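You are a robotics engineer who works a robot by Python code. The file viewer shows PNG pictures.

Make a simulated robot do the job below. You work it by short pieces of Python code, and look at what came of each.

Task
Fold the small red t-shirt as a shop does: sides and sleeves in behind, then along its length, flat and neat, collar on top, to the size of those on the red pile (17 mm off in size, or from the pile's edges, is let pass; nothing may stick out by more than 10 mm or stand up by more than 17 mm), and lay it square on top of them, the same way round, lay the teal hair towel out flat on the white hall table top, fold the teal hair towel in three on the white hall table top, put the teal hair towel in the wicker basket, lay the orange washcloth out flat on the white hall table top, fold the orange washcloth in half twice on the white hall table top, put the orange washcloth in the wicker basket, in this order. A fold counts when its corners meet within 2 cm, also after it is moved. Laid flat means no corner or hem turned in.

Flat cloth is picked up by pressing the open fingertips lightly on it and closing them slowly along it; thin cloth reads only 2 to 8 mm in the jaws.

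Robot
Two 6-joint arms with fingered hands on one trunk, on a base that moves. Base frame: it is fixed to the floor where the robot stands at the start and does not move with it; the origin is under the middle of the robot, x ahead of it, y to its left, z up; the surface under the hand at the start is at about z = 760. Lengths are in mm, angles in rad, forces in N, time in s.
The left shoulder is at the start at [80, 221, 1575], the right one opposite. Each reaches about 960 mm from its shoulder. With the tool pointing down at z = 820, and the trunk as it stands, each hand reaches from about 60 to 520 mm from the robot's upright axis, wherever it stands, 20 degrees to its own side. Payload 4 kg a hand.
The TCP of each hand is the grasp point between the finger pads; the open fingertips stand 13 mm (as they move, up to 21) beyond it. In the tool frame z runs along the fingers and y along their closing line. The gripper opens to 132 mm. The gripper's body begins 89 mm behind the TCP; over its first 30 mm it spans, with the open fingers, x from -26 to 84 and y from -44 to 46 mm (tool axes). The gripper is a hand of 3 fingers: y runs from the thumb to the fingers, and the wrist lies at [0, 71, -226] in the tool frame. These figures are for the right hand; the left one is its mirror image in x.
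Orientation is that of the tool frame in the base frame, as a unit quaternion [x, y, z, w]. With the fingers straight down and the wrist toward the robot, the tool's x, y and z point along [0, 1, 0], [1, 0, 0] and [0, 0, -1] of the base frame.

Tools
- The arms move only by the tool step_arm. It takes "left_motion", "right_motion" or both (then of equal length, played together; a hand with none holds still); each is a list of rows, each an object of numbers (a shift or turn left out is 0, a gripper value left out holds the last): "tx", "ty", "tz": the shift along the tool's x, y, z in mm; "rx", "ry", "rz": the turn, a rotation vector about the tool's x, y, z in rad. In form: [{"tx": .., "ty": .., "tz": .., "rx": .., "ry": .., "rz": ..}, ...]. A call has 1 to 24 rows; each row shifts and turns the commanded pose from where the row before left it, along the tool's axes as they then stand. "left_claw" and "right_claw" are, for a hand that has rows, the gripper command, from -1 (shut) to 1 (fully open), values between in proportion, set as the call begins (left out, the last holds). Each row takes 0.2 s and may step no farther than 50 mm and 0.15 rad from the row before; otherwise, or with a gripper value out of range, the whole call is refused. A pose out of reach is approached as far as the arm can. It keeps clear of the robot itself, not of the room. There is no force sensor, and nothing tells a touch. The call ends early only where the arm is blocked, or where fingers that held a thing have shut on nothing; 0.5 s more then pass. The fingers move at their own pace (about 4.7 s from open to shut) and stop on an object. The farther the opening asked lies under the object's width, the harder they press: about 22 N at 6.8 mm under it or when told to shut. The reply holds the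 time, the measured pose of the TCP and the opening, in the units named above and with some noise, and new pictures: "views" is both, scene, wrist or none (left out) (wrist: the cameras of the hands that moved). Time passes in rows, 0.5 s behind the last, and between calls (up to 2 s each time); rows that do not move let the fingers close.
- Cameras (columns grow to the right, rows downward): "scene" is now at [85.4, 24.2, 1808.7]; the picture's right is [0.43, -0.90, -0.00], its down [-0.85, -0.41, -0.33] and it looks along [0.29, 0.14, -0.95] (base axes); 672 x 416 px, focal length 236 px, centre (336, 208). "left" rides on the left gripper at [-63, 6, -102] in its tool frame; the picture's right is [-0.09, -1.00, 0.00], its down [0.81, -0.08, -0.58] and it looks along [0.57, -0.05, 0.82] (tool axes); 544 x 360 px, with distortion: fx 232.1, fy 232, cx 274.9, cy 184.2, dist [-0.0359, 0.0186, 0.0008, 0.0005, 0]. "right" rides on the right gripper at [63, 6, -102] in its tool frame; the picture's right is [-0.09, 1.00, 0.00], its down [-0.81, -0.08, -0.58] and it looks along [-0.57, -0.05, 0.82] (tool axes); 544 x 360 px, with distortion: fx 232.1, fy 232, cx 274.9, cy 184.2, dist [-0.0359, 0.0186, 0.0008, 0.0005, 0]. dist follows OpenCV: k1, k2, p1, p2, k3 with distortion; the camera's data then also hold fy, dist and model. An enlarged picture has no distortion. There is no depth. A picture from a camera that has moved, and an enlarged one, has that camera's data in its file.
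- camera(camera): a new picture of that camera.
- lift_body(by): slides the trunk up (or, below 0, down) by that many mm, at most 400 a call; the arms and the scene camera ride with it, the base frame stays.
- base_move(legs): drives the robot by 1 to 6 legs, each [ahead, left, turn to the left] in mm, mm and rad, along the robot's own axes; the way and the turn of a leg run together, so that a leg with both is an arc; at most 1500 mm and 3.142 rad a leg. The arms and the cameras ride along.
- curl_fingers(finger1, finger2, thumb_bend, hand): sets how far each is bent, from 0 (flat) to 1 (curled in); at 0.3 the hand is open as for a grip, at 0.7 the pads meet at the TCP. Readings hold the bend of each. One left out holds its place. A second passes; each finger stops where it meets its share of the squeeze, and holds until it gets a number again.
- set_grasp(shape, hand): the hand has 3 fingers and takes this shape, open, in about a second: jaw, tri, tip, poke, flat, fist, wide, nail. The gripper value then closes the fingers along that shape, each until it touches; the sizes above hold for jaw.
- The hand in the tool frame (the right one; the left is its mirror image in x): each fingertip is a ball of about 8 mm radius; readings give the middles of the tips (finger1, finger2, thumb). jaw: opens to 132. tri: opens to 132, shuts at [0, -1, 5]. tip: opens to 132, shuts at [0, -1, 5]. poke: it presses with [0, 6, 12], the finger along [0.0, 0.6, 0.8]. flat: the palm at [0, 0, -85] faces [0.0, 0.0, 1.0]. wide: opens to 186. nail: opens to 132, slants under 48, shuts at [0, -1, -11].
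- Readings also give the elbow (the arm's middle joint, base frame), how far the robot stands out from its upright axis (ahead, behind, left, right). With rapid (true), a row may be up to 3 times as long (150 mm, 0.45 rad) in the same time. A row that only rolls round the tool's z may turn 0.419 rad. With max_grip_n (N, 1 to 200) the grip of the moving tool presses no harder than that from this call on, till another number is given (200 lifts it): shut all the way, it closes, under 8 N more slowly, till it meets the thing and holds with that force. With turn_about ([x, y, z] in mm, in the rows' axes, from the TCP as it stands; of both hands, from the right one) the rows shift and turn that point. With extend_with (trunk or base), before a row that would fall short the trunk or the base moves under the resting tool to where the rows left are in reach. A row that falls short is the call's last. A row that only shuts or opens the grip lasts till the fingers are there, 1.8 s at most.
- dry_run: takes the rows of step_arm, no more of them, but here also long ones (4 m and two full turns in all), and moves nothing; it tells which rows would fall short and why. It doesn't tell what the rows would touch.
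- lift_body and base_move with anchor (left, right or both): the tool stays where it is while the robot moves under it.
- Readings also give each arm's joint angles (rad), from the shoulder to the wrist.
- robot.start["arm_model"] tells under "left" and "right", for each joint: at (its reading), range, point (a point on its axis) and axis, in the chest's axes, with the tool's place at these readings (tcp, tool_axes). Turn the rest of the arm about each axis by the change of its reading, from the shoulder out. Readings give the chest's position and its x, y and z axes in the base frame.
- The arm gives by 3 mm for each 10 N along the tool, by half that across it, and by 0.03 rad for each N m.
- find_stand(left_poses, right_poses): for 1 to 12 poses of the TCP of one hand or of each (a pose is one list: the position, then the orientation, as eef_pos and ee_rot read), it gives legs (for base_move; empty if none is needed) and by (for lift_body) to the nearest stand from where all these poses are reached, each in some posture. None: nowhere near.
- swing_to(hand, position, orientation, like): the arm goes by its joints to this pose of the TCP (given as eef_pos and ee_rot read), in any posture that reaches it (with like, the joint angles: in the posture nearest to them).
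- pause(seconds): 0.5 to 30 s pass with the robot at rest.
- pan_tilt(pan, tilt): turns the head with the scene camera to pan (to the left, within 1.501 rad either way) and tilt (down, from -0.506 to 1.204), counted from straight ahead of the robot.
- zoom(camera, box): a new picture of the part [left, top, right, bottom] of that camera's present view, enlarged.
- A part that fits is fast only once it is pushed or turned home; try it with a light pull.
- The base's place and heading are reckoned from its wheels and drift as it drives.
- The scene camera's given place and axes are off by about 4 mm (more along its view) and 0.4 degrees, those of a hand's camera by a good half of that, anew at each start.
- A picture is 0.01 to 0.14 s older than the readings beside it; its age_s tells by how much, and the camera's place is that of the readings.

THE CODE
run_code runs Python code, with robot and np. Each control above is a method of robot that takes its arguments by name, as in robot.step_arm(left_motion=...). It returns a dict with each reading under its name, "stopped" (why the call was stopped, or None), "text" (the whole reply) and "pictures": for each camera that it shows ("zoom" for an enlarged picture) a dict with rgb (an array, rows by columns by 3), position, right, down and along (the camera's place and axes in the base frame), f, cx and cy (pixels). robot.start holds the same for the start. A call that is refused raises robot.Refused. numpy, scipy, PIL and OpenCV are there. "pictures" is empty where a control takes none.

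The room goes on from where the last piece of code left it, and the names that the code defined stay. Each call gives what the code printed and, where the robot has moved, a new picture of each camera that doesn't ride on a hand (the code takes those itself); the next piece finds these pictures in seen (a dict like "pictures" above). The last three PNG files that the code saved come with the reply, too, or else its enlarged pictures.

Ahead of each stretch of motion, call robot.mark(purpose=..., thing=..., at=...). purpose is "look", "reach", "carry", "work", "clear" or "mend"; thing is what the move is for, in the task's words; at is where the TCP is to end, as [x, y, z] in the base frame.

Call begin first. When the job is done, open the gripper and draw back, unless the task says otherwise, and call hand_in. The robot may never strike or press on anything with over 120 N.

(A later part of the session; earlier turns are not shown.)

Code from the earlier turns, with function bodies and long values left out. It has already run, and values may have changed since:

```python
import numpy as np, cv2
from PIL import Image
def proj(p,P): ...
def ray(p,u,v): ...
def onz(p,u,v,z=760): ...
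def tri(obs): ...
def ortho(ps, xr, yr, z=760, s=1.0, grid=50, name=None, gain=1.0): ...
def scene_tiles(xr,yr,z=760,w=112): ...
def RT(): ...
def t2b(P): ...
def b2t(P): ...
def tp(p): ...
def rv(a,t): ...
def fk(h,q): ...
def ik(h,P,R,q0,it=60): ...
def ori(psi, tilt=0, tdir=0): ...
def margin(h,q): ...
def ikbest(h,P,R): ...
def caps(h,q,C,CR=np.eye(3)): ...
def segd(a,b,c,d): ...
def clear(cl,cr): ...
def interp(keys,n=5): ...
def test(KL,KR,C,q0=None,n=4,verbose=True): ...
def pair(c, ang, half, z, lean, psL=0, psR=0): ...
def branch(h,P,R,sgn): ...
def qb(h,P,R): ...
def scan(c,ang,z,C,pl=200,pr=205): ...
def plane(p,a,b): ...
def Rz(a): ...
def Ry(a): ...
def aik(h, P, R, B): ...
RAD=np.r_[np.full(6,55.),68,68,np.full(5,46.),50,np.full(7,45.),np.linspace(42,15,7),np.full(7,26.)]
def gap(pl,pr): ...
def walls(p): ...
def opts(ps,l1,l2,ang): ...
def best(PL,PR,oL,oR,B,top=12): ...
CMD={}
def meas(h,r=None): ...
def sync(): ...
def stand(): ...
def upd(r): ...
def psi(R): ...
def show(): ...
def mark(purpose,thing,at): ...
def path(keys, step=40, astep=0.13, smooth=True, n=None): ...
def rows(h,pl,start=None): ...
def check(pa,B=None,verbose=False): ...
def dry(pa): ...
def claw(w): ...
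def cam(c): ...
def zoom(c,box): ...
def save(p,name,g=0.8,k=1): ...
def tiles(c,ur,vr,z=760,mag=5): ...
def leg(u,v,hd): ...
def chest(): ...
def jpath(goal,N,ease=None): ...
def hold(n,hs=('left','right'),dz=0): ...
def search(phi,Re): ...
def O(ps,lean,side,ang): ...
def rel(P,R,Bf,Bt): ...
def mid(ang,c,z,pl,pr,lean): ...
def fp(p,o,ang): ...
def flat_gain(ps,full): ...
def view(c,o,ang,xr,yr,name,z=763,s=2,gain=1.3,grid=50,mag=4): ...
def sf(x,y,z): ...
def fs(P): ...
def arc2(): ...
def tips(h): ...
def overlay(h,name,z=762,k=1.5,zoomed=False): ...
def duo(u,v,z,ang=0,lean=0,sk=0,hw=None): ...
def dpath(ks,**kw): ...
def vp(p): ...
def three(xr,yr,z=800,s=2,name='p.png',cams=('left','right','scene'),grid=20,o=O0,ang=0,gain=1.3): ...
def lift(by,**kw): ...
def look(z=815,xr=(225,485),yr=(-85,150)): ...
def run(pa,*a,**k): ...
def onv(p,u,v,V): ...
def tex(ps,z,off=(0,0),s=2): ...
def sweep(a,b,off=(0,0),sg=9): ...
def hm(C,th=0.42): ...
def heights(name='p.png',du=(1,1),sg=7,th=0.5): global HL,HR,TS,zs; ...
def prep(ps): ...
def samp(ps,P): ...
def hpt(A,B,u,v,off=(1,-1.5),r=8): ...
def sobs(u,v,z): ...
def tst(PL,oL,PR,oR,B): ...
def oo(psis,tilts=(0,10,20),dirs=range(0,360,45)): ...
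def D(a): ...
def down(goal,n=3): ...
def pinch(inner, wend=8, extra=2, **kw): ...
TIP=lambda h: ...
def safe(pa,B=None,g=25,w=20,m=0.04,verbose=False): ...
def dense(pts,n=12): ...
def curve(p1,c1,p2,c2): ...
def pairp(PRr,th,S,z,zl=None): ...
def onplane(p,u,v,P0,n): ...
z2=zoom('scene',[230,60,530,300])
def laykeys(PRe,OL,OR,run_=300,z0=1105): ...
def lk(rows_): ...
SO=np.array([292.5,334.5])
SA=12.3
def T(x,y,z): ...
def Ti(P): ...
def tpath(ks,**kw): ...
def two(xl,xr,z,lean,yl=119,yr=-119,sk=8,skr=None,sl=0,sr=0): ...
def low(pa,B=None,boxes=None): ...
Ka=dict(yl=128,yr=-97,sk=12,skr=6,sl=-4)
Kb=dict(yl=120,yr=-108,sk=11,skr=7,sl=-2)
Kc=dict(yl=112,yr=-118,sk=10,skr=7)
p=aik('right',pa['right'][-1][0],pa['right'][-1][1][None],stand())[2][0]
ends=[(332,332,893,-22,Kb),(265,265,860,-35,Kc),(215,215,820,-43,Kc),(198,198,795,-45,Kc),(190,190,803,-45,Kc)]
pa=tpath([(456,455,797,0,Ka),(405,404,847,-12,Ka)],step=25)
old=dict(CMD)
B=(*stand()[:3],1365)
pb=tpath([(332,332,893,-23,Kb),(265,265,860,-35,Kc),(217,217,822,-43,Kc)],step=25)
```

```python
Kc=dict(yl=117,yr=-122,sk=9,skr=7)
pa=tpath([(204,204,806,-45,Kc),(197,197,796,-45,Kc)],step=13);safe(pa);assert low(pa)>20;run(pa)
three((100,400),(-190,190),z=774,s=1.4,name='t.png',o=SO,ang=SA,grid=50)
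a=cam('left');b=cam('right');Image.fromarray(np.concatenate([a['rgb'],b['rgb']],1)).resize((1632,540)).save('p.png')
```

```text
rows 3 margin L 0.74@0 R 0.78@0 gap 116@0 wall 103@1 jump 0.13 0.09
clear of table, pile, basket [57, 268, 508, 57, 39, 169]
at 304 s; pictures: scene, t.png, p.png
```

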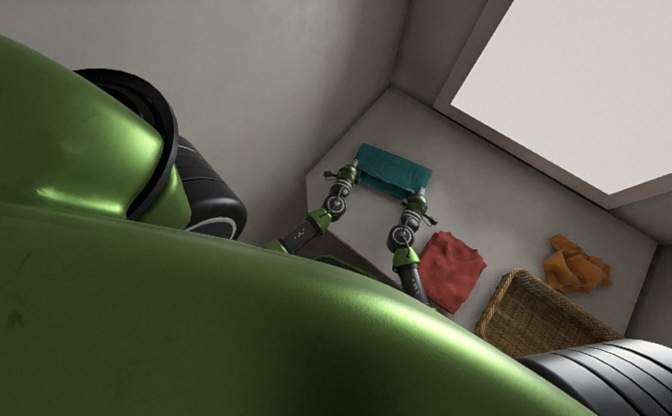

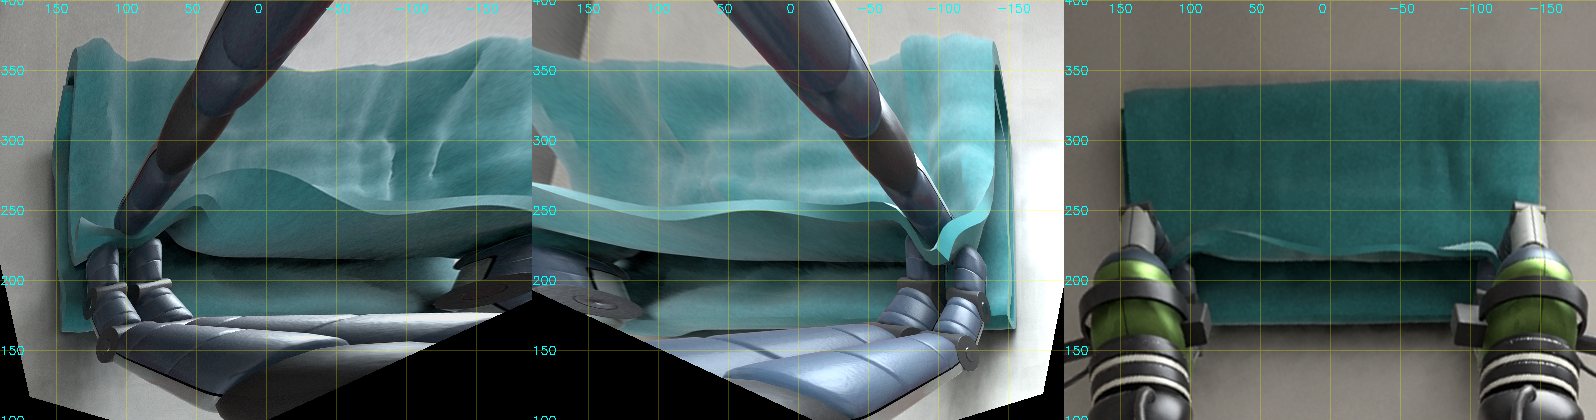

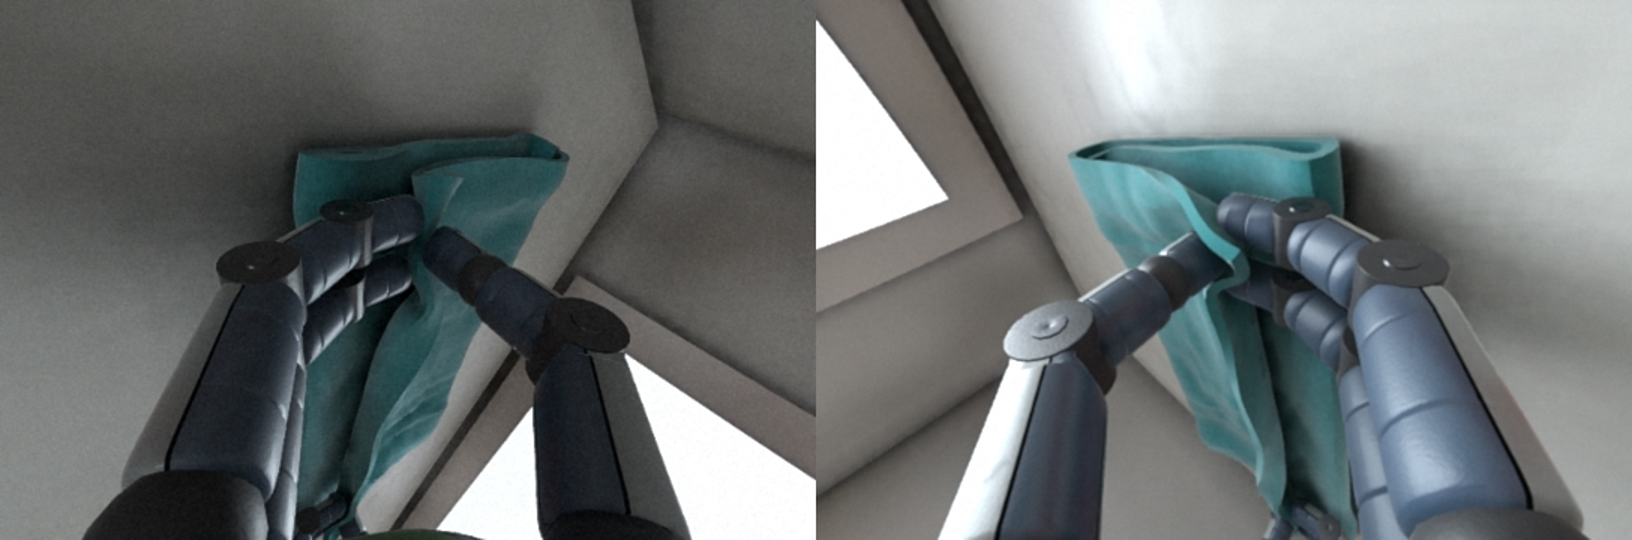

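```python
pa=tpath([(196,191,796,-45,Kc)],n=1);run(pa)
mark('clear','teal hair towel',T(186,-122,806))
pa=tpath([(191,186,806,-45,Kc)],n=6);run(pa,L=32,R=32);show()
three((100,400),(-190,190),z=774,s=1.4,name='t.png',o=SO,ang=SA,grid=50)
a=cam('left');b=cam('right');Image.fromarray(np.concatenate([a['rgb'],b['rgb']],1)).resize((1632,540)).save('p.png')
for h in('left','right'):print(h,np.round([Ti(p) for p in tips(h)],1).tolist())
```

```text
left [453.9 489.5 806.1] err [-0.3 -0.   0.1] psi 205 rot err 0.008 w 33.3 tips [[-12.1, 24.2, 5.4], [11.9, 23.7, 5.2], [-0.1, -24.9, 4.0]] [0.6, 0.6, 0.6]
right [500.  256.  805.2] err [-0.2  1.1 -0.8] psi 183 rot err 0.005 w 31.9 tips [[12.1, 24.0, 5.6], [-11.6, 24.5, 5.3], [-0.1, -24.8, 3.8]] [0.6, 0.6, 0.61]
stand [   5.3  235.1   13.2 1364.1] t 306.8
left [[176.4, 125.3, 784.0], [179.1, 101.7, 787.2], [210.9, 120.9, 820.7]]
right [[172.2, -130.1, 783.4], [173.6, -106.5, 785.2], [206.1, -123.7, 820.0]]
at 307 s; pictures: scene, t.png, p.png
```

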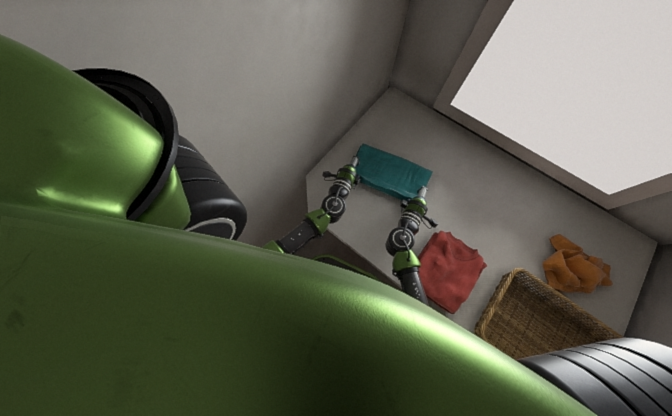

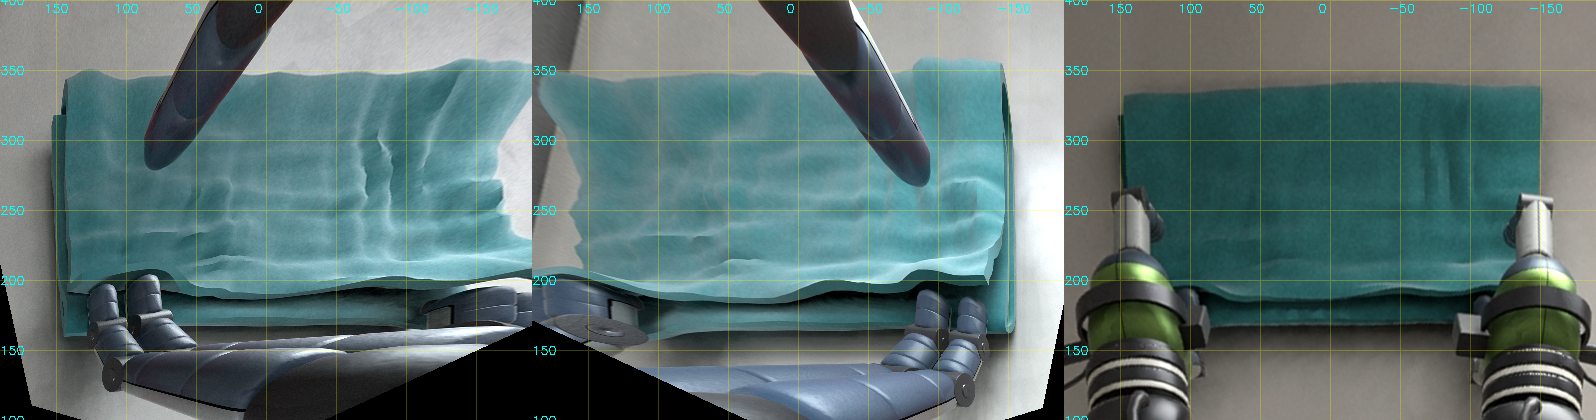

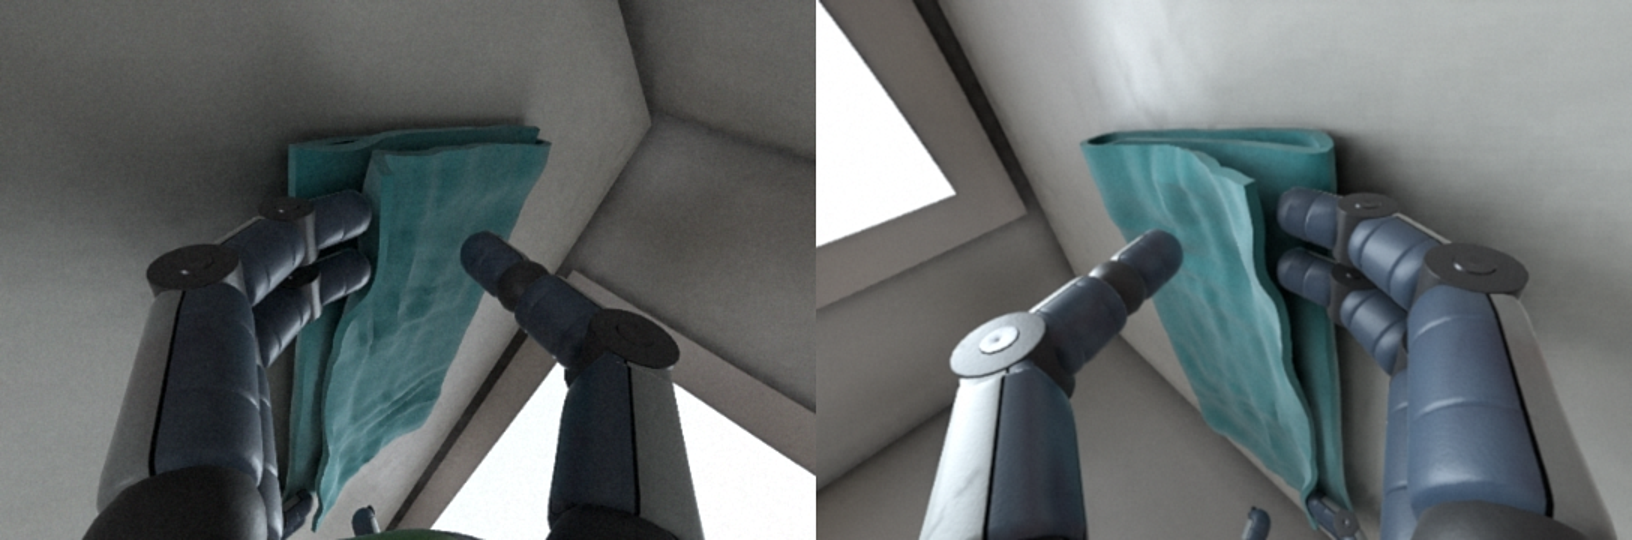

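```python
Z1=zoom('left',[180,70,380,202]);Z2=zoom('right',[165,70,365,202]);Z3=zoom('left',[170,290,275,360]);Z4=zoom('right',[270,290,375,360])
im=np.concatenate([np.concatenate([Z1['rgb'],Z2['rgb']],1),np.concatenate([Z3['rgb'],Z4['rgb']],1)],0) if Z1['rgb'].shape==Z3['rgb'].shape else None
print([z['rgb'].shape for z in(Z1,Z2,Z3,Z4)])
def sheet(zs_,name,k=1.5,g=0.75):
    H=max(z['rgb'].shape[0] for z in zs_);W=max(z['rgb'].shape[1] for z in zs_);n=len(zs_);c=min(n,2);r=(n+1)//2;im=np.zeros((r*H,c*W,3),np.uint8)
    for i,z in enumerate(zs_):h,w=z['rgb'].shape[:2];im[i//2*H:i//2*H+h,i%2*W:i%2*W+w]=(255*(z['rgb']/255)**g).astype(np.uint8)
    Image.fromarray(im).resize((int(c*W*k),int(r*H*k)),Image.BICUBIC).save(name);return W*k,H*k
print(sheet([Z1,Z2,Z3,Z4],'p.png'))
```

```text
[(358, 544, 3), (358, 544, 3), (358, 544, 3), (358, 544, 3)]
(816.0, 537.0)
at 307 s; pictures: p.png
```

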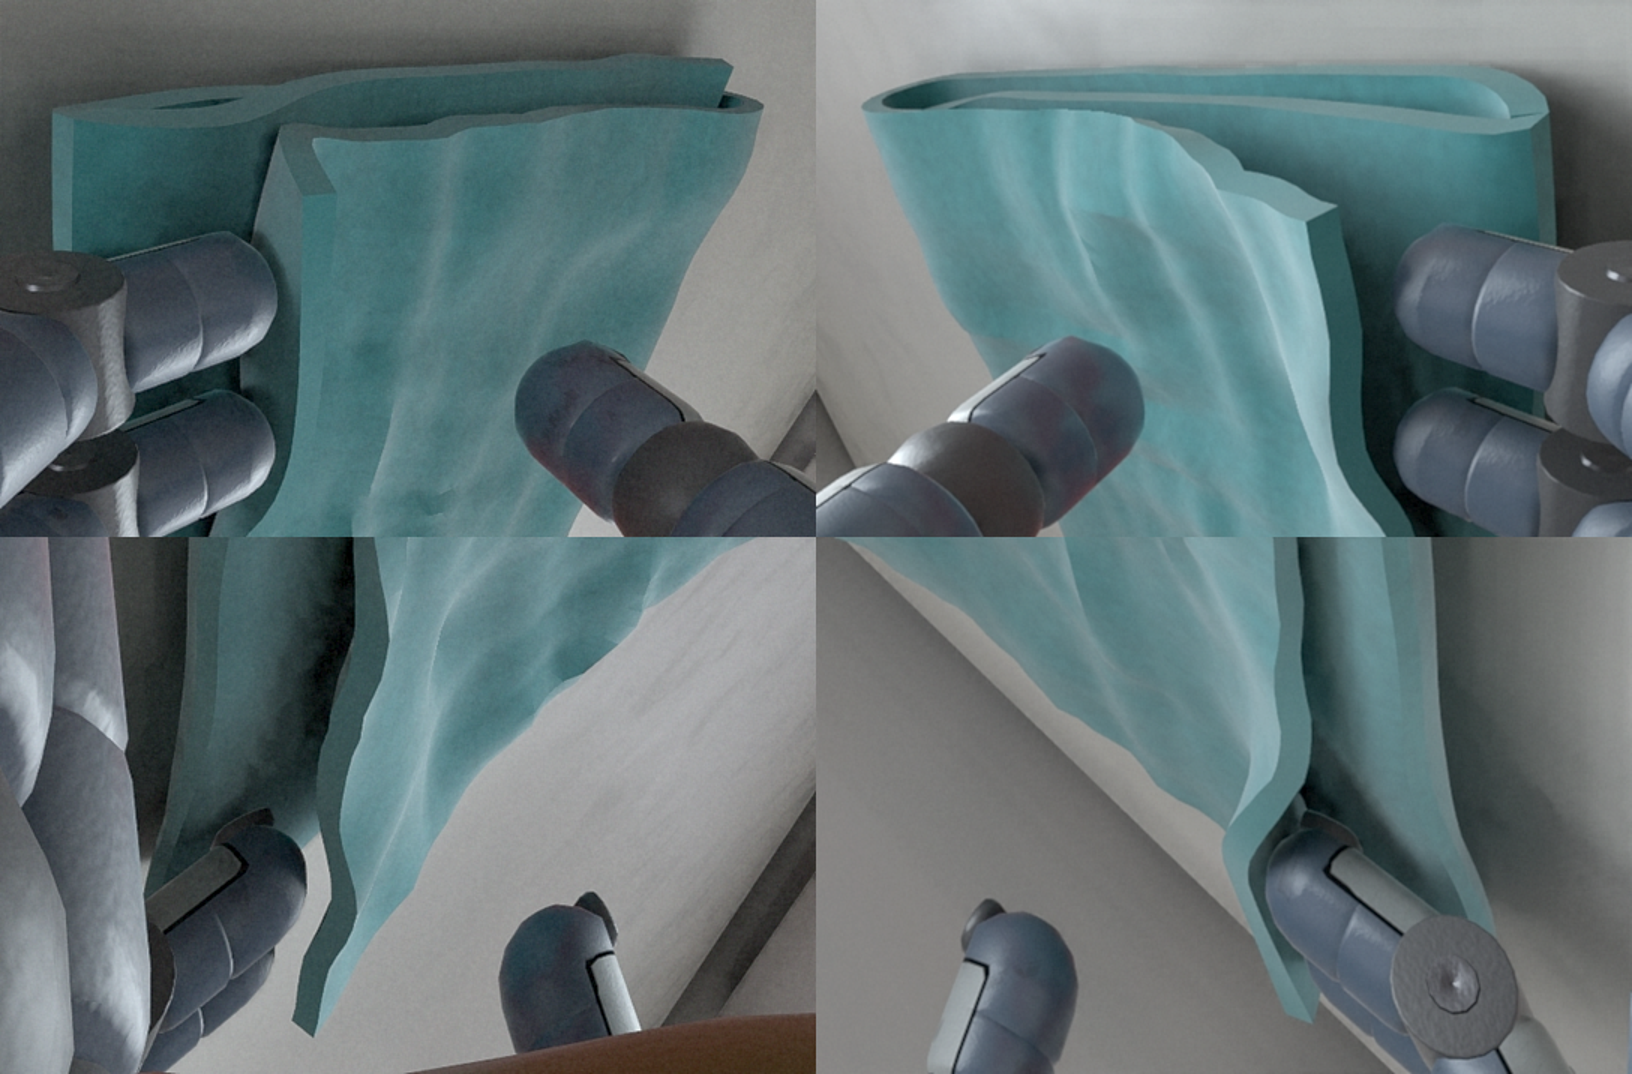

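```python
def px(z,i,x,y,k=1.5): return (z,(x-816*(i%2))/k,(y-537*(i//2))/k)
for nm,ob in(('left tip',[px(Z1,0,316,195),px(Z4,3,1297,1015)]),('right tip',[px(Z2,1,1322,212),px(Z3,2,304,1028)])):
    X,e=tri(ob);print(nm,np.round(Ti(X),1),np.round(e,1))
for nm,o,zz in(('L bend',px(Z1,0,292,135),(776,780,784)),('L crease',px(Z1,0,53,113),(764,768,772)),('L far',px(Z1,0,763,107),(766,772,778)),('L inner',px(Z1,0,730,65),(768,772,776)),('R crease',px(Z2,1,1548,108),(764,770,776)),('R far',px(Z2,1,863,107),(766,772,778)),('R inner',px(Z2,1,950,103),(766,770))):
    print(nm,[np.round(Ti(onz(*o,z))).tolist() for z in zz])
```

```text
left tip [181.2 141.7 792.4] [0.9 0.9]
right tip [ 180.1 -144.8  794.6] [0.9 0.9]
L bend [[193.0, 142.0, 776.0], [189.0, 143.0, 780.0], [185.0, 145.0, 784.0]]
L crease [[166.0, 141.0, 764.0], [163.0, 142.0, 768.0], [161.0, 144.0, 772.0]]
L far [[364.0, 140.0, 766.0], [349.0, 142.0, 772.0], [333.0, 145.0, 778.0]]
L inner [[330.0, 151.0, 768.0], [321.0, 152.0, 772.0], [312.0, 153.0, 776.0]]
R crease [[168.0, -147.0, 764.0], [165.0, -149.0, 770.0], [161.0, -151.0, 776.0]]
R far [[375.0, -142.0, 766.0], [359.0, -144.0, 772.0], [343.0, -147.0, 778.0]]
R inner [[323.0, -144.0, 766.0], [314.0, -146.0, 770.0]]
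at 307 s; pictures: none, as the robot has not moved
```

```python
Kd=dict(yl=125,yr=-130,sk=9,skr=7)
mark('work','teal hair towel: smooth the folded corners',T(140,-130,790))
pa=tpath([(181,179,797,-22,Kd),(173,173,787.5,-6,Kd),(152,152,786.5,0,Kd),(140,140,792,0,Kd),(150,150,835,0,Kd)],step=16,astep=0.12);safe(pa);assert low(pa)>20;run(pa);show()
three((100,400),(-190,190),z=774,s=1.4,name='t.png',o=SO,ang=SA,grid=50)
a=cam('left');b=cam('right');Image.fromarray(np.concatenate([a['rgb'],b['rgb']],1)).resize((1632,540)).save('p.png')
```

```text
rows 11 margin L 0.25@10 R 0.40@10 gap 126@0 wall 89@5 jump 0.37 0.26
clear of table, pile, basket [72, 281, 516, 72, 47, 165]
left [412.  489.2 835.1] err [-0.4  0.6  0.1] psi 201 rot err 0.002 w 33.3 tips [[-12.1, 24.2, 5.4], [11.9, 23.7, 5.2], [-0.1, -24.9, 4.0]] [0.6, 0.6, 0.6]
right [466.5 240.8 834.5] err [-0.3  1.3 -0.5] psi 185 rot err 0.002 w 31.6 tips [[12.1, 24.0, 5.6], [-11.6, 24.5, 5.3], [-0.1, -24.8, 3.8]] [0.6, 0.6, 0.61]
stand [   5.3  235.1   13.2 1364.1] t 309.5
at 310 s; pictures: scene, t.png, p.png
```

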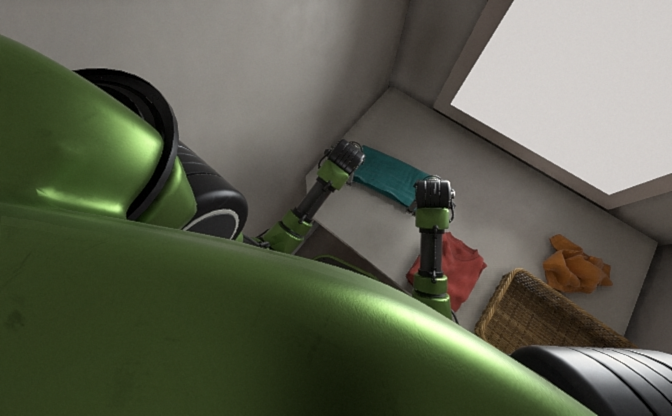

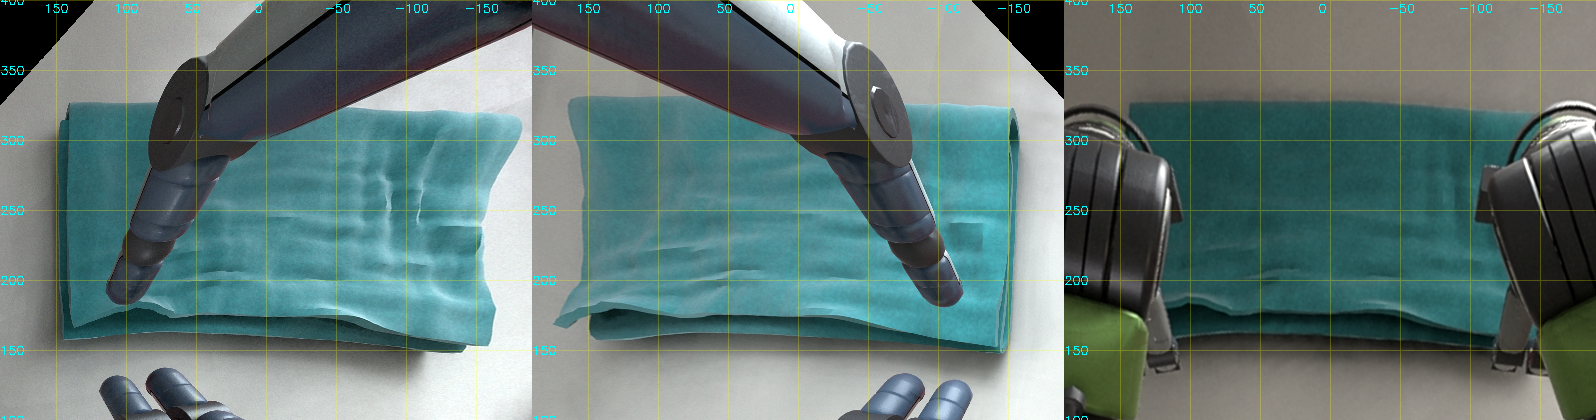

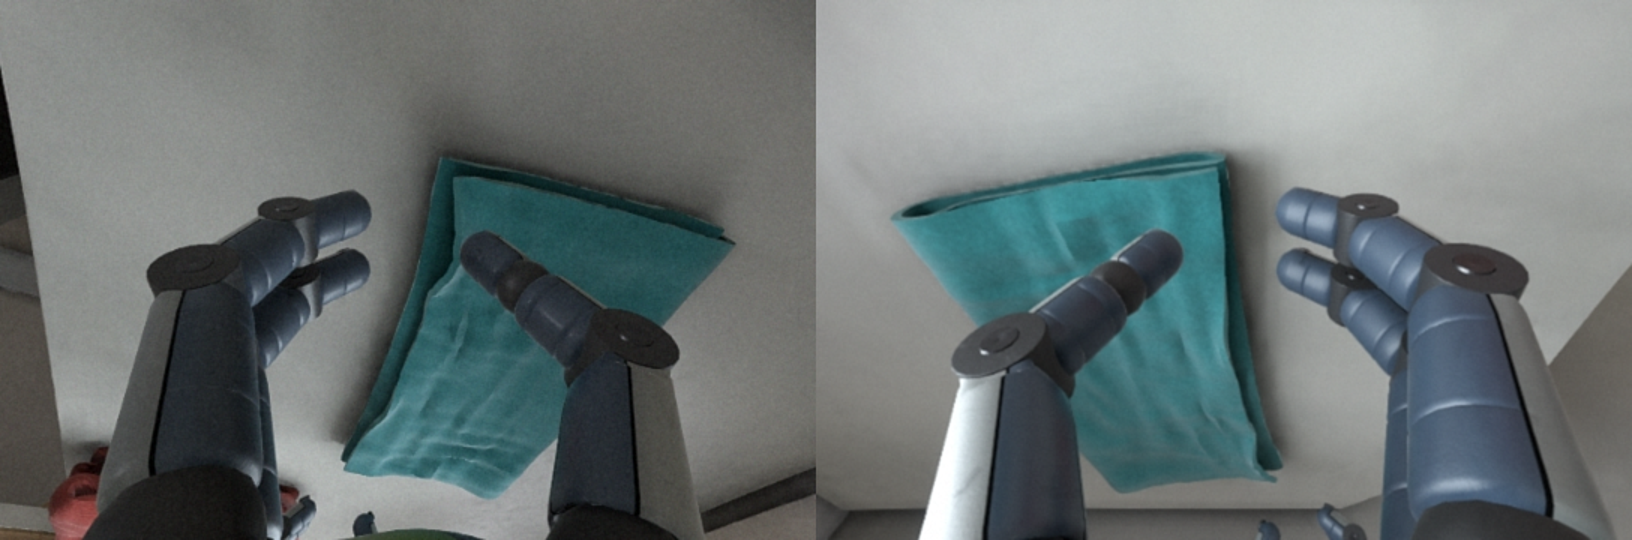

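```python
Z1=zoom('left',[250,80,370,160]);Z2=zoom('right',[200,80,320,160]);Z3=zoom('left',[200,270,320,350]);Z4=zoom('right',[230,270,350,350])
sheet([Z1,Z2,Z3,Z4],'p.png')
save(z2,'s.png',0.7,2)
```

```text
at 310 s; pictures: p.png, s.png
```

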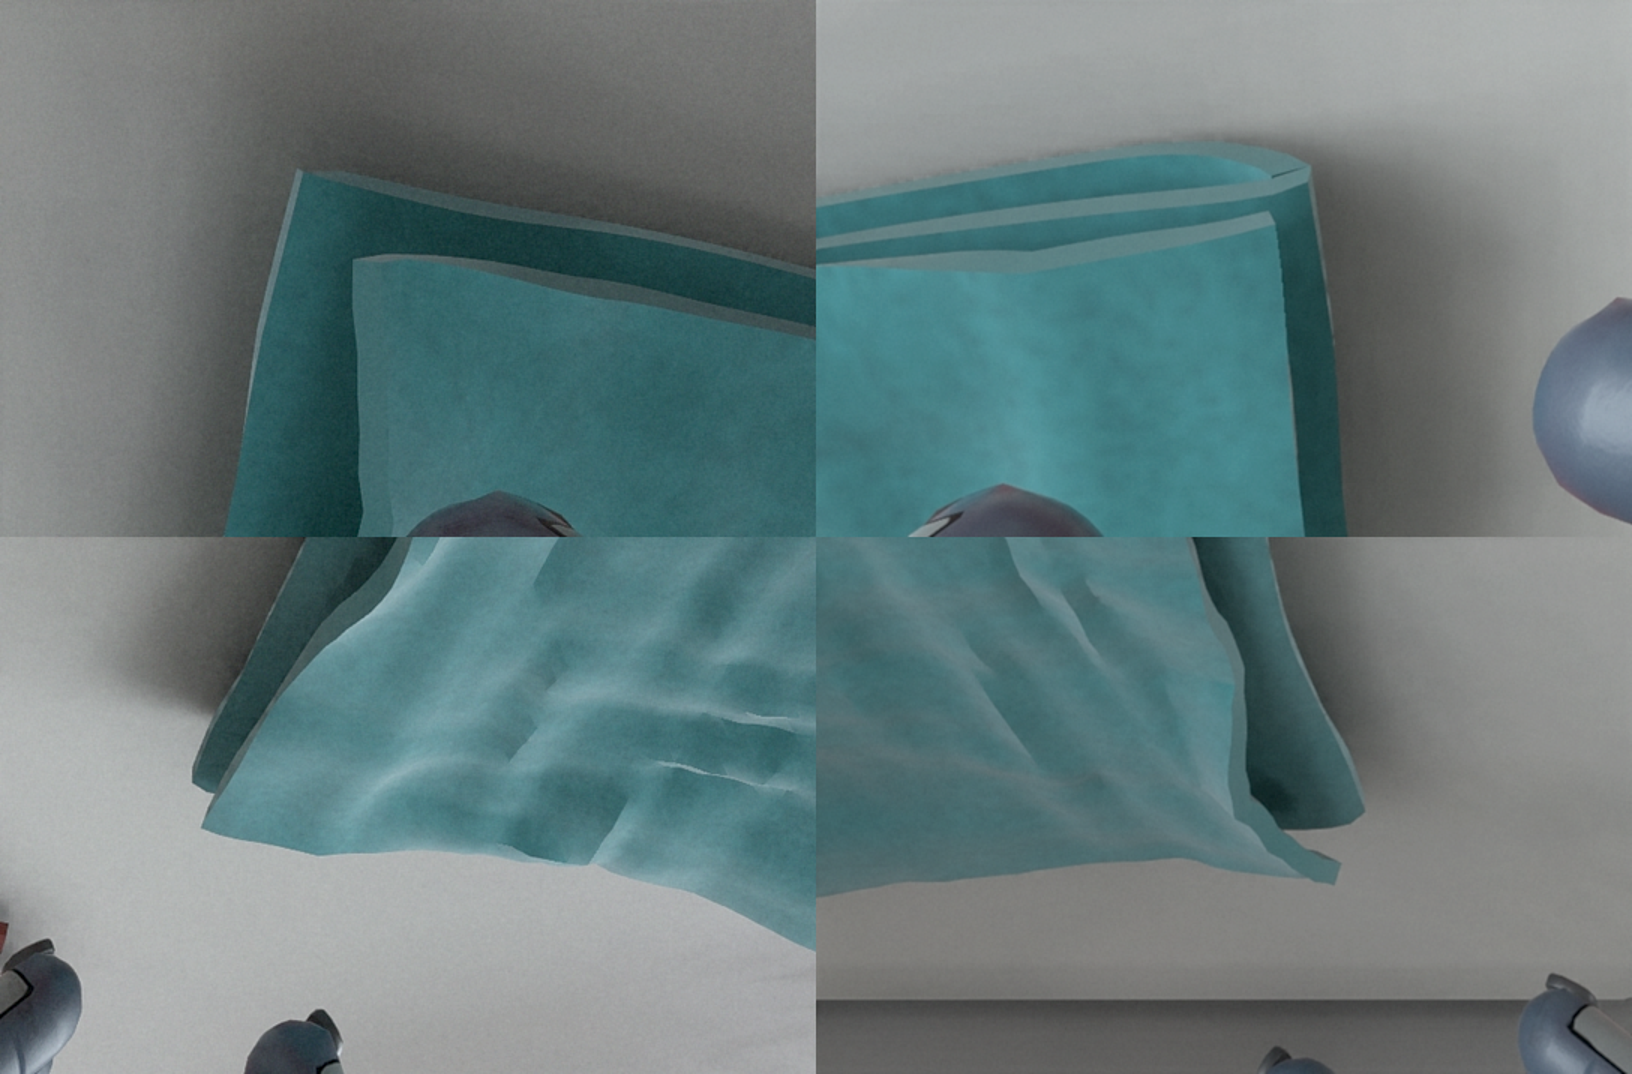

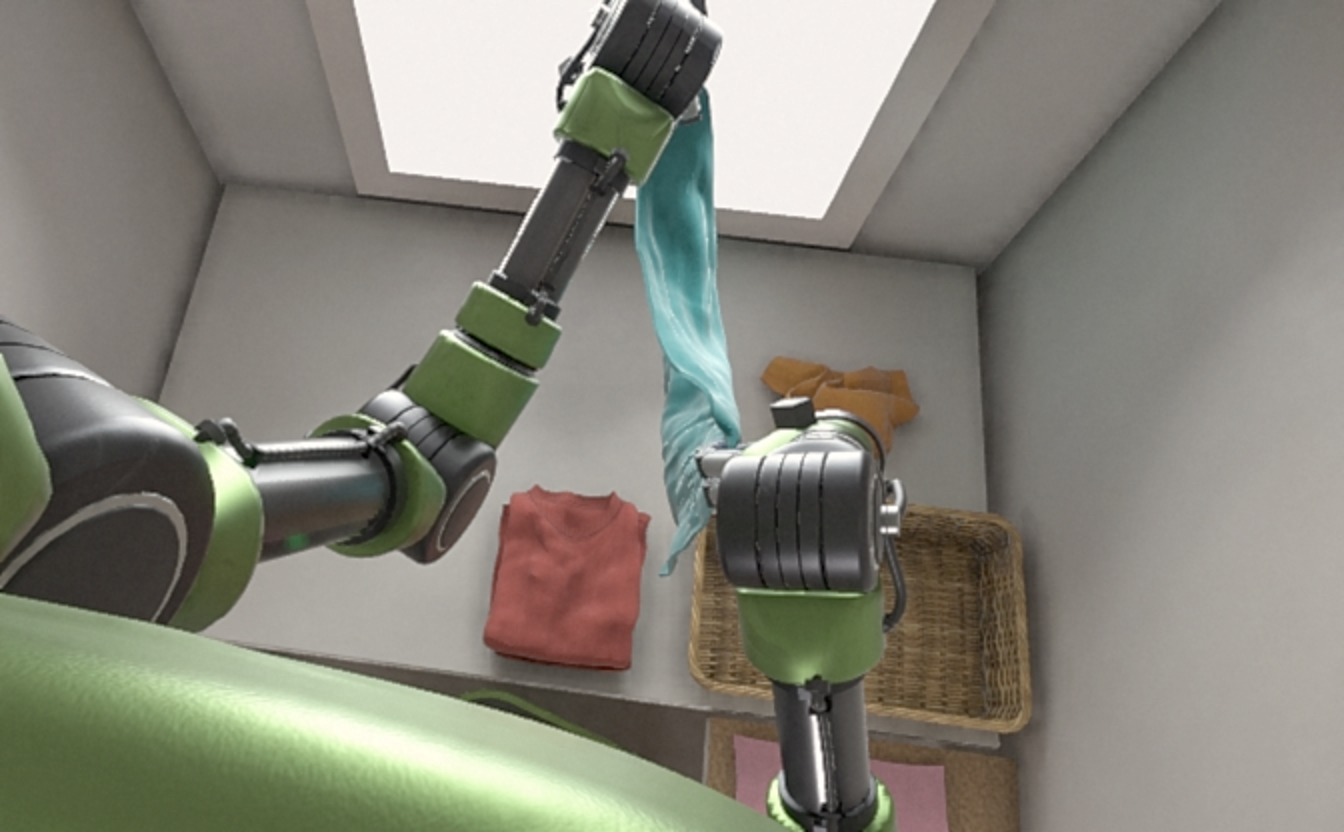

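```python
for nm,ob in(('left tip',[px(Z1,0,354,262),px(Z4,3,1336,873)]),('left crease',[px(Z1,0,299,171),px(Z4,3,1363,811)]),('right tip',[px(Z2,1,1272,218),px(Z3,2,205,824)]),('right crease',[px(Z2,1,1311,170),px(Z3,2,193,780)])):
    X,e=tri(ob);print(nm,np.round(Ti(X),1),np.round(e,1))
ims=[]
for z in(768,850):
    ortho([z2],(200,560),(-560,-80),z=z,s=1.4,name='a.png',gain=2.0);a=np.array(Image.open('a.png'))
    view('scene',np.array([0.,0.]),0,(200,560),(-560,-80),'a.png',z=z,s=1.4,gain=2.0,mag=4);b=np.array(Image.open('a.png'))
    ims.append(np.concatenate([a,b],1))
Image.fromarray(np.concatenate(ims,0)).save('p.png')
```

```text
left tip [164.3 140.9 787. ] [0.5 0.5]
left crease [157.9 144.7 773.7] [0. 0.]
right tip [ 152.6 -143.2  780.2] [0.5 0.5]
right crease [ 148.5 -144.5  771.1] [0.7 0.7]
at 310 s; pictures: a.png, p.png
```

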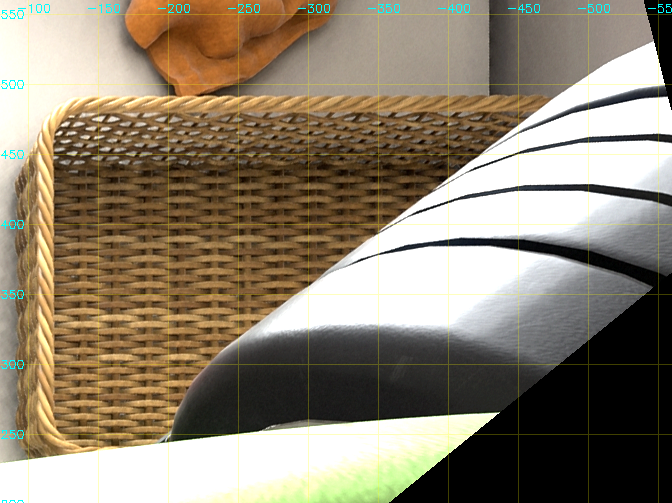

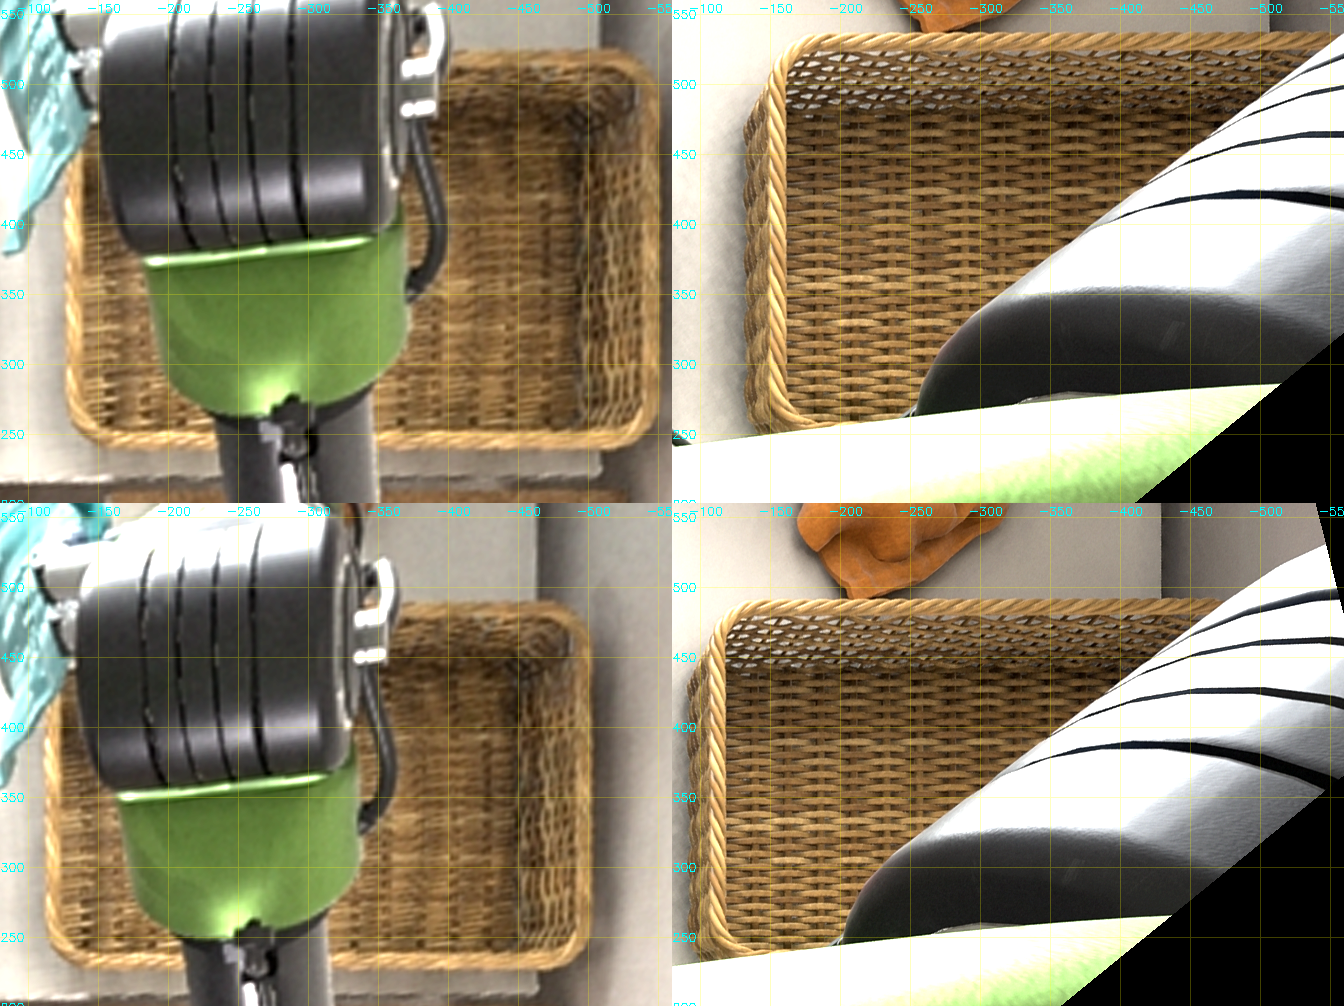

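```python
def walls(p): return np.minimum(np.minimum((660-p[...,1]-RAD).min(-1),(905-p[...,0]-RAD).min(-1)),(p[...,1]+520-RAD).min(-1))
for B in[(0,44,-18,1400),(0,44,-25,1400),(0,44,-25,1470),(0,10,-25,1450),(0,44,-35,1450)]:
    print(B)
    for u,z,ln in((450,1030,0),(430,940,5),(305,792,15)):
        for pr_ in(135,150):
            print('  ',u,z,pr_,tst([u,-180,z],O(185,ln,4,0),[u,-400,z],O(pr_,ln,4,0),B))
```

```text
(0, 44, -18, 1400)
   450 1030 135 L [-0.72, 0.38, 1.88, -0.6, -1.81, -2.27] 0.20 R [0.04, 0.27, 2.03, -0.33, -1.61, -2.85] 0.15 gap 58 wall 63
   450 1030 150 L [-0.72, 0.38, 1.88, -0.6, -1.81, -2.27] 0.20 R [0.08, 0.26, 2.05, -0.13, -1.58, -3.08] -0.08 gap 72 wall 52
   430 940 135 L [-0.72, 0.27, 1.76, -0.52, -1.67, -2.15] 0.33 R [0.03, 0.15, 1.9, -0.36, -1.46, -2.81] 0.19 gap 55 wall 63
   430 940 150 L [-0.72, 0.27, 1.76, -0.52, -1.67, -2.15] 0.33 R [0.08, 0.14, 1.92, -0.16, -1.42, -3.07] -0.07 gap 69 wall 53
   305 792 135 L [-0.89, 0.11, 1.55, -0.4, -1.5, -1.84] 0.51 R [0.12, -0.12, 1.78, -0.4, -1.2, -2.81] 0.19 gap 48 wall 64
   305 792 150 L [-0.89, 0.11, 1.55, -0.4, -1.5, -1.84] 0.51 R [0.17, -0.13, 1.8, -0.2, -1.17, -3.13] -0.13 gap 60 wall 53
(0, 44, -25, 1400)
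   450 1030 135 L [-0.62, 0.31, 1.97, -0.62, -1.84, -2.28] 0.16 R [-0.11, 0.33, 1.94, -0.34, -1.59, -2.83] 0.17 gap 59 wall 63
   450 1030 150 L [-0.62, 0.31, 1.97, -0.62, -1.84, -2.28] 0.16 R [-0.07, 0.32, 1.96, -0.15, -1.55, -3.06] -0.06 gap 73 wall 52
   430 940 135 L [-0.62, 0.21, 1.85, -0.53, -1.71, -2.14] 0.30 R [-0.11, 0.22, 1.81, -0.37, -1.44, -2.79] 0.22 gap 56 wall 63
   430 940 150 L [-0.62, 0.21, 1.85, -0.53, -1.71, -2.14] 0.30 R [-0.07, 0.21, 1.83, -0.18, -1.4, -3.05] -0.05 gap 70 wall 53
   305 792 135 L [-0.8, 0.04, 1.63, -0.41, -1.52, -1.82] 0.48 R [-0.03, -0.05, 1.71, -0.41, -1.21, -2.78] 0.23 gap 50 wall 64
   305 792 150 L [-0.8, 0.04, 1.63, -0.41, -1.52, -1.82] 0.48 R [0.02, -0.06, 1.73, -0.21, -1.18, -3.1] -0.09 gap 64 wall 53
(0, 44, -25, 1470)
   450 1030 135 L [-0.62, 0.22, 1.88, -0.6, -1.69, -2.17] 0.32 R [-0.11, 0.24, 1.84, -0.34, -1.41, -2.77] 0.24 gap 56 wall 63
   450 1030 150 L [-0.62, 0.22, 1.88, -0.6, -1.69, -2.17] 0.32 R [-0.07, 0.23, 1.86, -0.15, -1.37, -3.03] -0.03 gap 71 wall 52
   430 940 135 L [-0.62, 0.15, 1.71, -0.52, -1.54, -2.05] 0.47 R [-0.11, 0.17, 1.66, -0.38, -1.26, -2.71] 0.29 gap 54 wall 63
   430 940 150 L [-0.62, 0.15, 1.71, -0.52, -1.54, -2.05] 0.47 R [-0.07, 0.16, 1.69, -0.19, -1.21, -3.01] -0.01 gap 69 wall 53
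   305 792 135 L [-0.8, 0.06, 1.4, -0.42, -1.33, -1.73] 0.68 R [-0.03, -0.03, 1.48, -0.46, -1.03, -2.68] 0.32 gap 50 wall 64
   305 792 150 L [-0.8, 0.06, 1.4, -0.42, -1.33, -1.73] 0.68 R [0.02, -0.04, 1.51, -0.24, -0.98, -3.04] -0.04 gap 64 wall 53
(0, 10, -25, 1450)
   450 1030 135 L [-0.58, 0.18, 2.0, -0.59, -1.74, -2.24] 0.27 R [-0.18, 0.24, 1.9, -0.39, -1.49, -2.73] 0.27 gap 61 wall 63
   450 1030 150 L [-0.58, 0.18, 2.0, -0.59, -1.74, -2.24] 0.27 R [-0.14, 0.22, 1.93, -0.2, -1.44, -2.98] 0.02 gap 75 wall 52
   430 940 135 L [-0.58, 0.09, 1.85, -0.51, -1.58, -2.12] 0.42 R [-0.18, 0.16, 1.74, -0.42, -1.35, -2.67] 0.33 gap 59 wall 63
   430 940 150 L [-0.58, 0.09, 1.85, -0.51, -1.58, -2.12] 0.42 R [-0.14, 0.14, 1.77, -0.23, -1.29, -2.95] 0.05 gap 73 wall 53
   305 792 135 L [-0.77, -0.03, 1.57, -0.41, -1.39, -1.79] 0.62 R [-0.12, -0.07, 1.59, -0.48, -1.12, -2.62] 0.38 gap 55 wall 64
   305 792 150 L [-0.77, -0.03, 1.57, -0.41, -1.39, -1.79] 0.62 R [-0.07, -0.09, 1.61, -0.27, -1.06, -2.96] 0.04 gap 69 wall 53
(0, 44, -35, 1450)
   450 1030 135 L [-0.47, 0.15, 2.04, -0.61, -1.77, -2.21] 0.24 R [-0.29, 0.36, 1.73, -0.35, -1.42, -2.76] 0.24 gap 57 wall 63
   450 1030 150 L [-0.47, 0.15, 2.04, -0.61, -1.77, -2.21] 0.24 R [-0.26, 0.35, 1.75, -0.16, -1.38, -3.02] -0.02 gap 71 wall 52
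   430 940 135 L [-0.47, 0.06, 1.88, -0.53, -1.62, -2.07] 0.39 R [-0.3, 0.29, 1.56, -0.39, -1.28, -2.71] 0.29 gap 55 wall 63
   430 940 150 L [-0.47, 0.06, 1.88, -0.53, -1.62, -2.07] 0.39 R [-0.26, 0.28, 1.59, -0.2, -1.23, -3.0] 0.00 gap 70 wall 53
   305 792 135 L [-0.67, -0.05, 1.59, -0.42, -1.41, -1.73] 0.59 R [-0.23, 0.07, 1.43, -0.45, -1.08, -2.68] 0.32 gap 51 wall 64
   305 792 150 L [-0.67, -0.05, 1.59, -0.42, -1.41, -1.73] 0.59 R [-0.19, 0.06, 1.46, -0.25, -1.03, -3.02] -0.02 gap 65 wall 53
at 310 s; pictures: none, as the robot has not moved
```

```python
KP=dict(yl=112,yr=-109,sk=8,skr=22)
mark('reach','teal hair towel: folded, near corners',T(165,-109,778))
pa=tpath([(170,160,822,-6,KP),(178,164.5,803,-8,KP)],step=20,astep=0.1);safe(pa);assert low(pa)>20
run(pa,L=43,R=43);show()
for h in('left','right'):print(h,np.round([Ti(p) for p in tips(h)],1).tolist())
three((110,230),(-170,170),z=771,s=2.3,name='p.png',cams=('left','right'),o=SO,ang=SA,grid=20)
```

```text
rows 4 margin L 0.27@0 R 0.54@0 gap 85@2 wall 97@0 jump 0.09 0.14
clear of table, pile, basket [88, 317, 544, 88, 81, 165]
left [442.4 482.1 803.5] err [-0.2  0.3  0.5] psi 200 rot err 0.006 w 43.1 tips [[-12.6, 28.7, 4.6], [12.3, 30.4, 4.7], [-0.2, -29.7, 4.2]] [0.57, 0.57, 0.57]
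right [476.1 264.  802.9] err [-0.3  1.  -0.1] psi 170 rot err 0.002 w 41.7 tips [[12.2, 29.6, 5.0], [-11.1, 29.3, 4.9], [-0.4, -30.3, 4.2]] [0.57, 0.57, 0.58]
stand [   5.3  235.1   13.2 1364.1] t 311.0
left [[148.7, 120.9, 794.8], [150.3, 96.0, 794.9], [207.6, 116.4, 803.4]]
right [[133.4, -108.2, 793.5], [142.2, -86.7, 794.9], [192.9, -118.9, 802.6]]
at 311 s; pictures: scene, p.png
```

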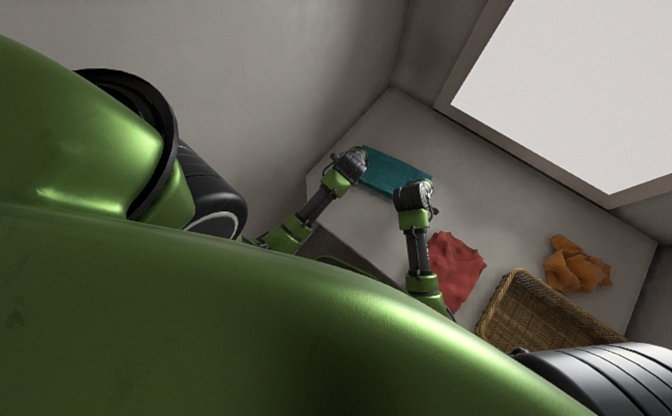

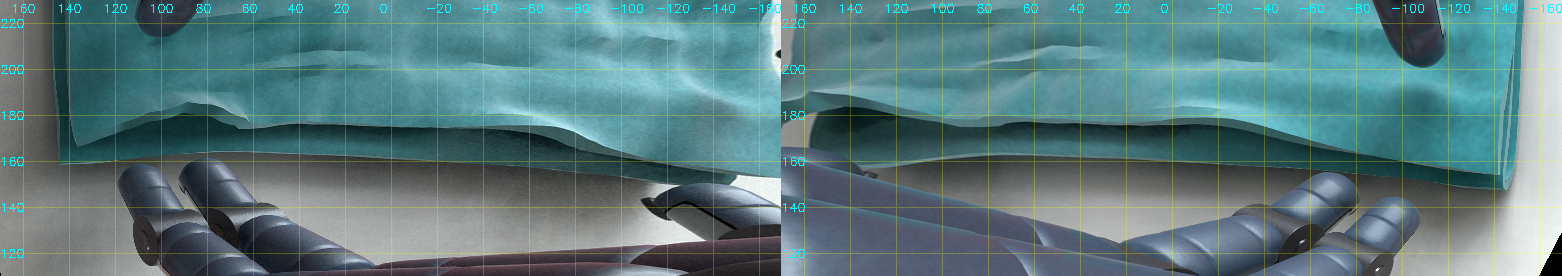

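```python
gL,gR=two(178.5,165,778,-8,**KP)
down({'left':gL,'right':gR},2)
for h in('left','right'):print(h,np.round([Ti(p) for p in tips(h)],1).tolist())
pinch({'left':-1,'right':-1},wend=12,extra=3);show()
sheet([zoom('left',[170,70,400,222]),zoom('right',[145,70,375,222])],'p.png')
print(Ti(CMD['left'][0]),Ti(CMD['right'][0]))
```

```text
left [[149.3, 120.9, 770.2], [151.0, 96.0, 770.4], [208.2, 116.4, 779.0]]
right [[134.5, -108.1, 769.4], [143.4, -86.6, 770.7], [194.0, -118.8, 778.6]]
left [457.5 486.9 779.8] err [ 0.2 -0.3  1.8] psi 200 rot err 0.008 w 5.6 tips [[-11.4, 7.8, 6.4], [11.8, 6.9, 5.3], [-0.8, -16.0, 3.4]] [0.7, 0.7, 0.65]
right [492.1 263.7 778.6] err [0.  3.2 0.6] psi 170 rot err 0.005 w 7.8 tips [[12.8, 1.7, 4.7], [-12.4, 3.2, 4.4], [0.2, -17.1, 2.7]] [0.72, 0.71, 0.63]
stand [   5.2  235.1   13.2 1364.1] t 314.5
[193.5 114.1 778. ] [ 179.2 -114.8  778. ]
at 315 s; pictures: scene, p.png
```

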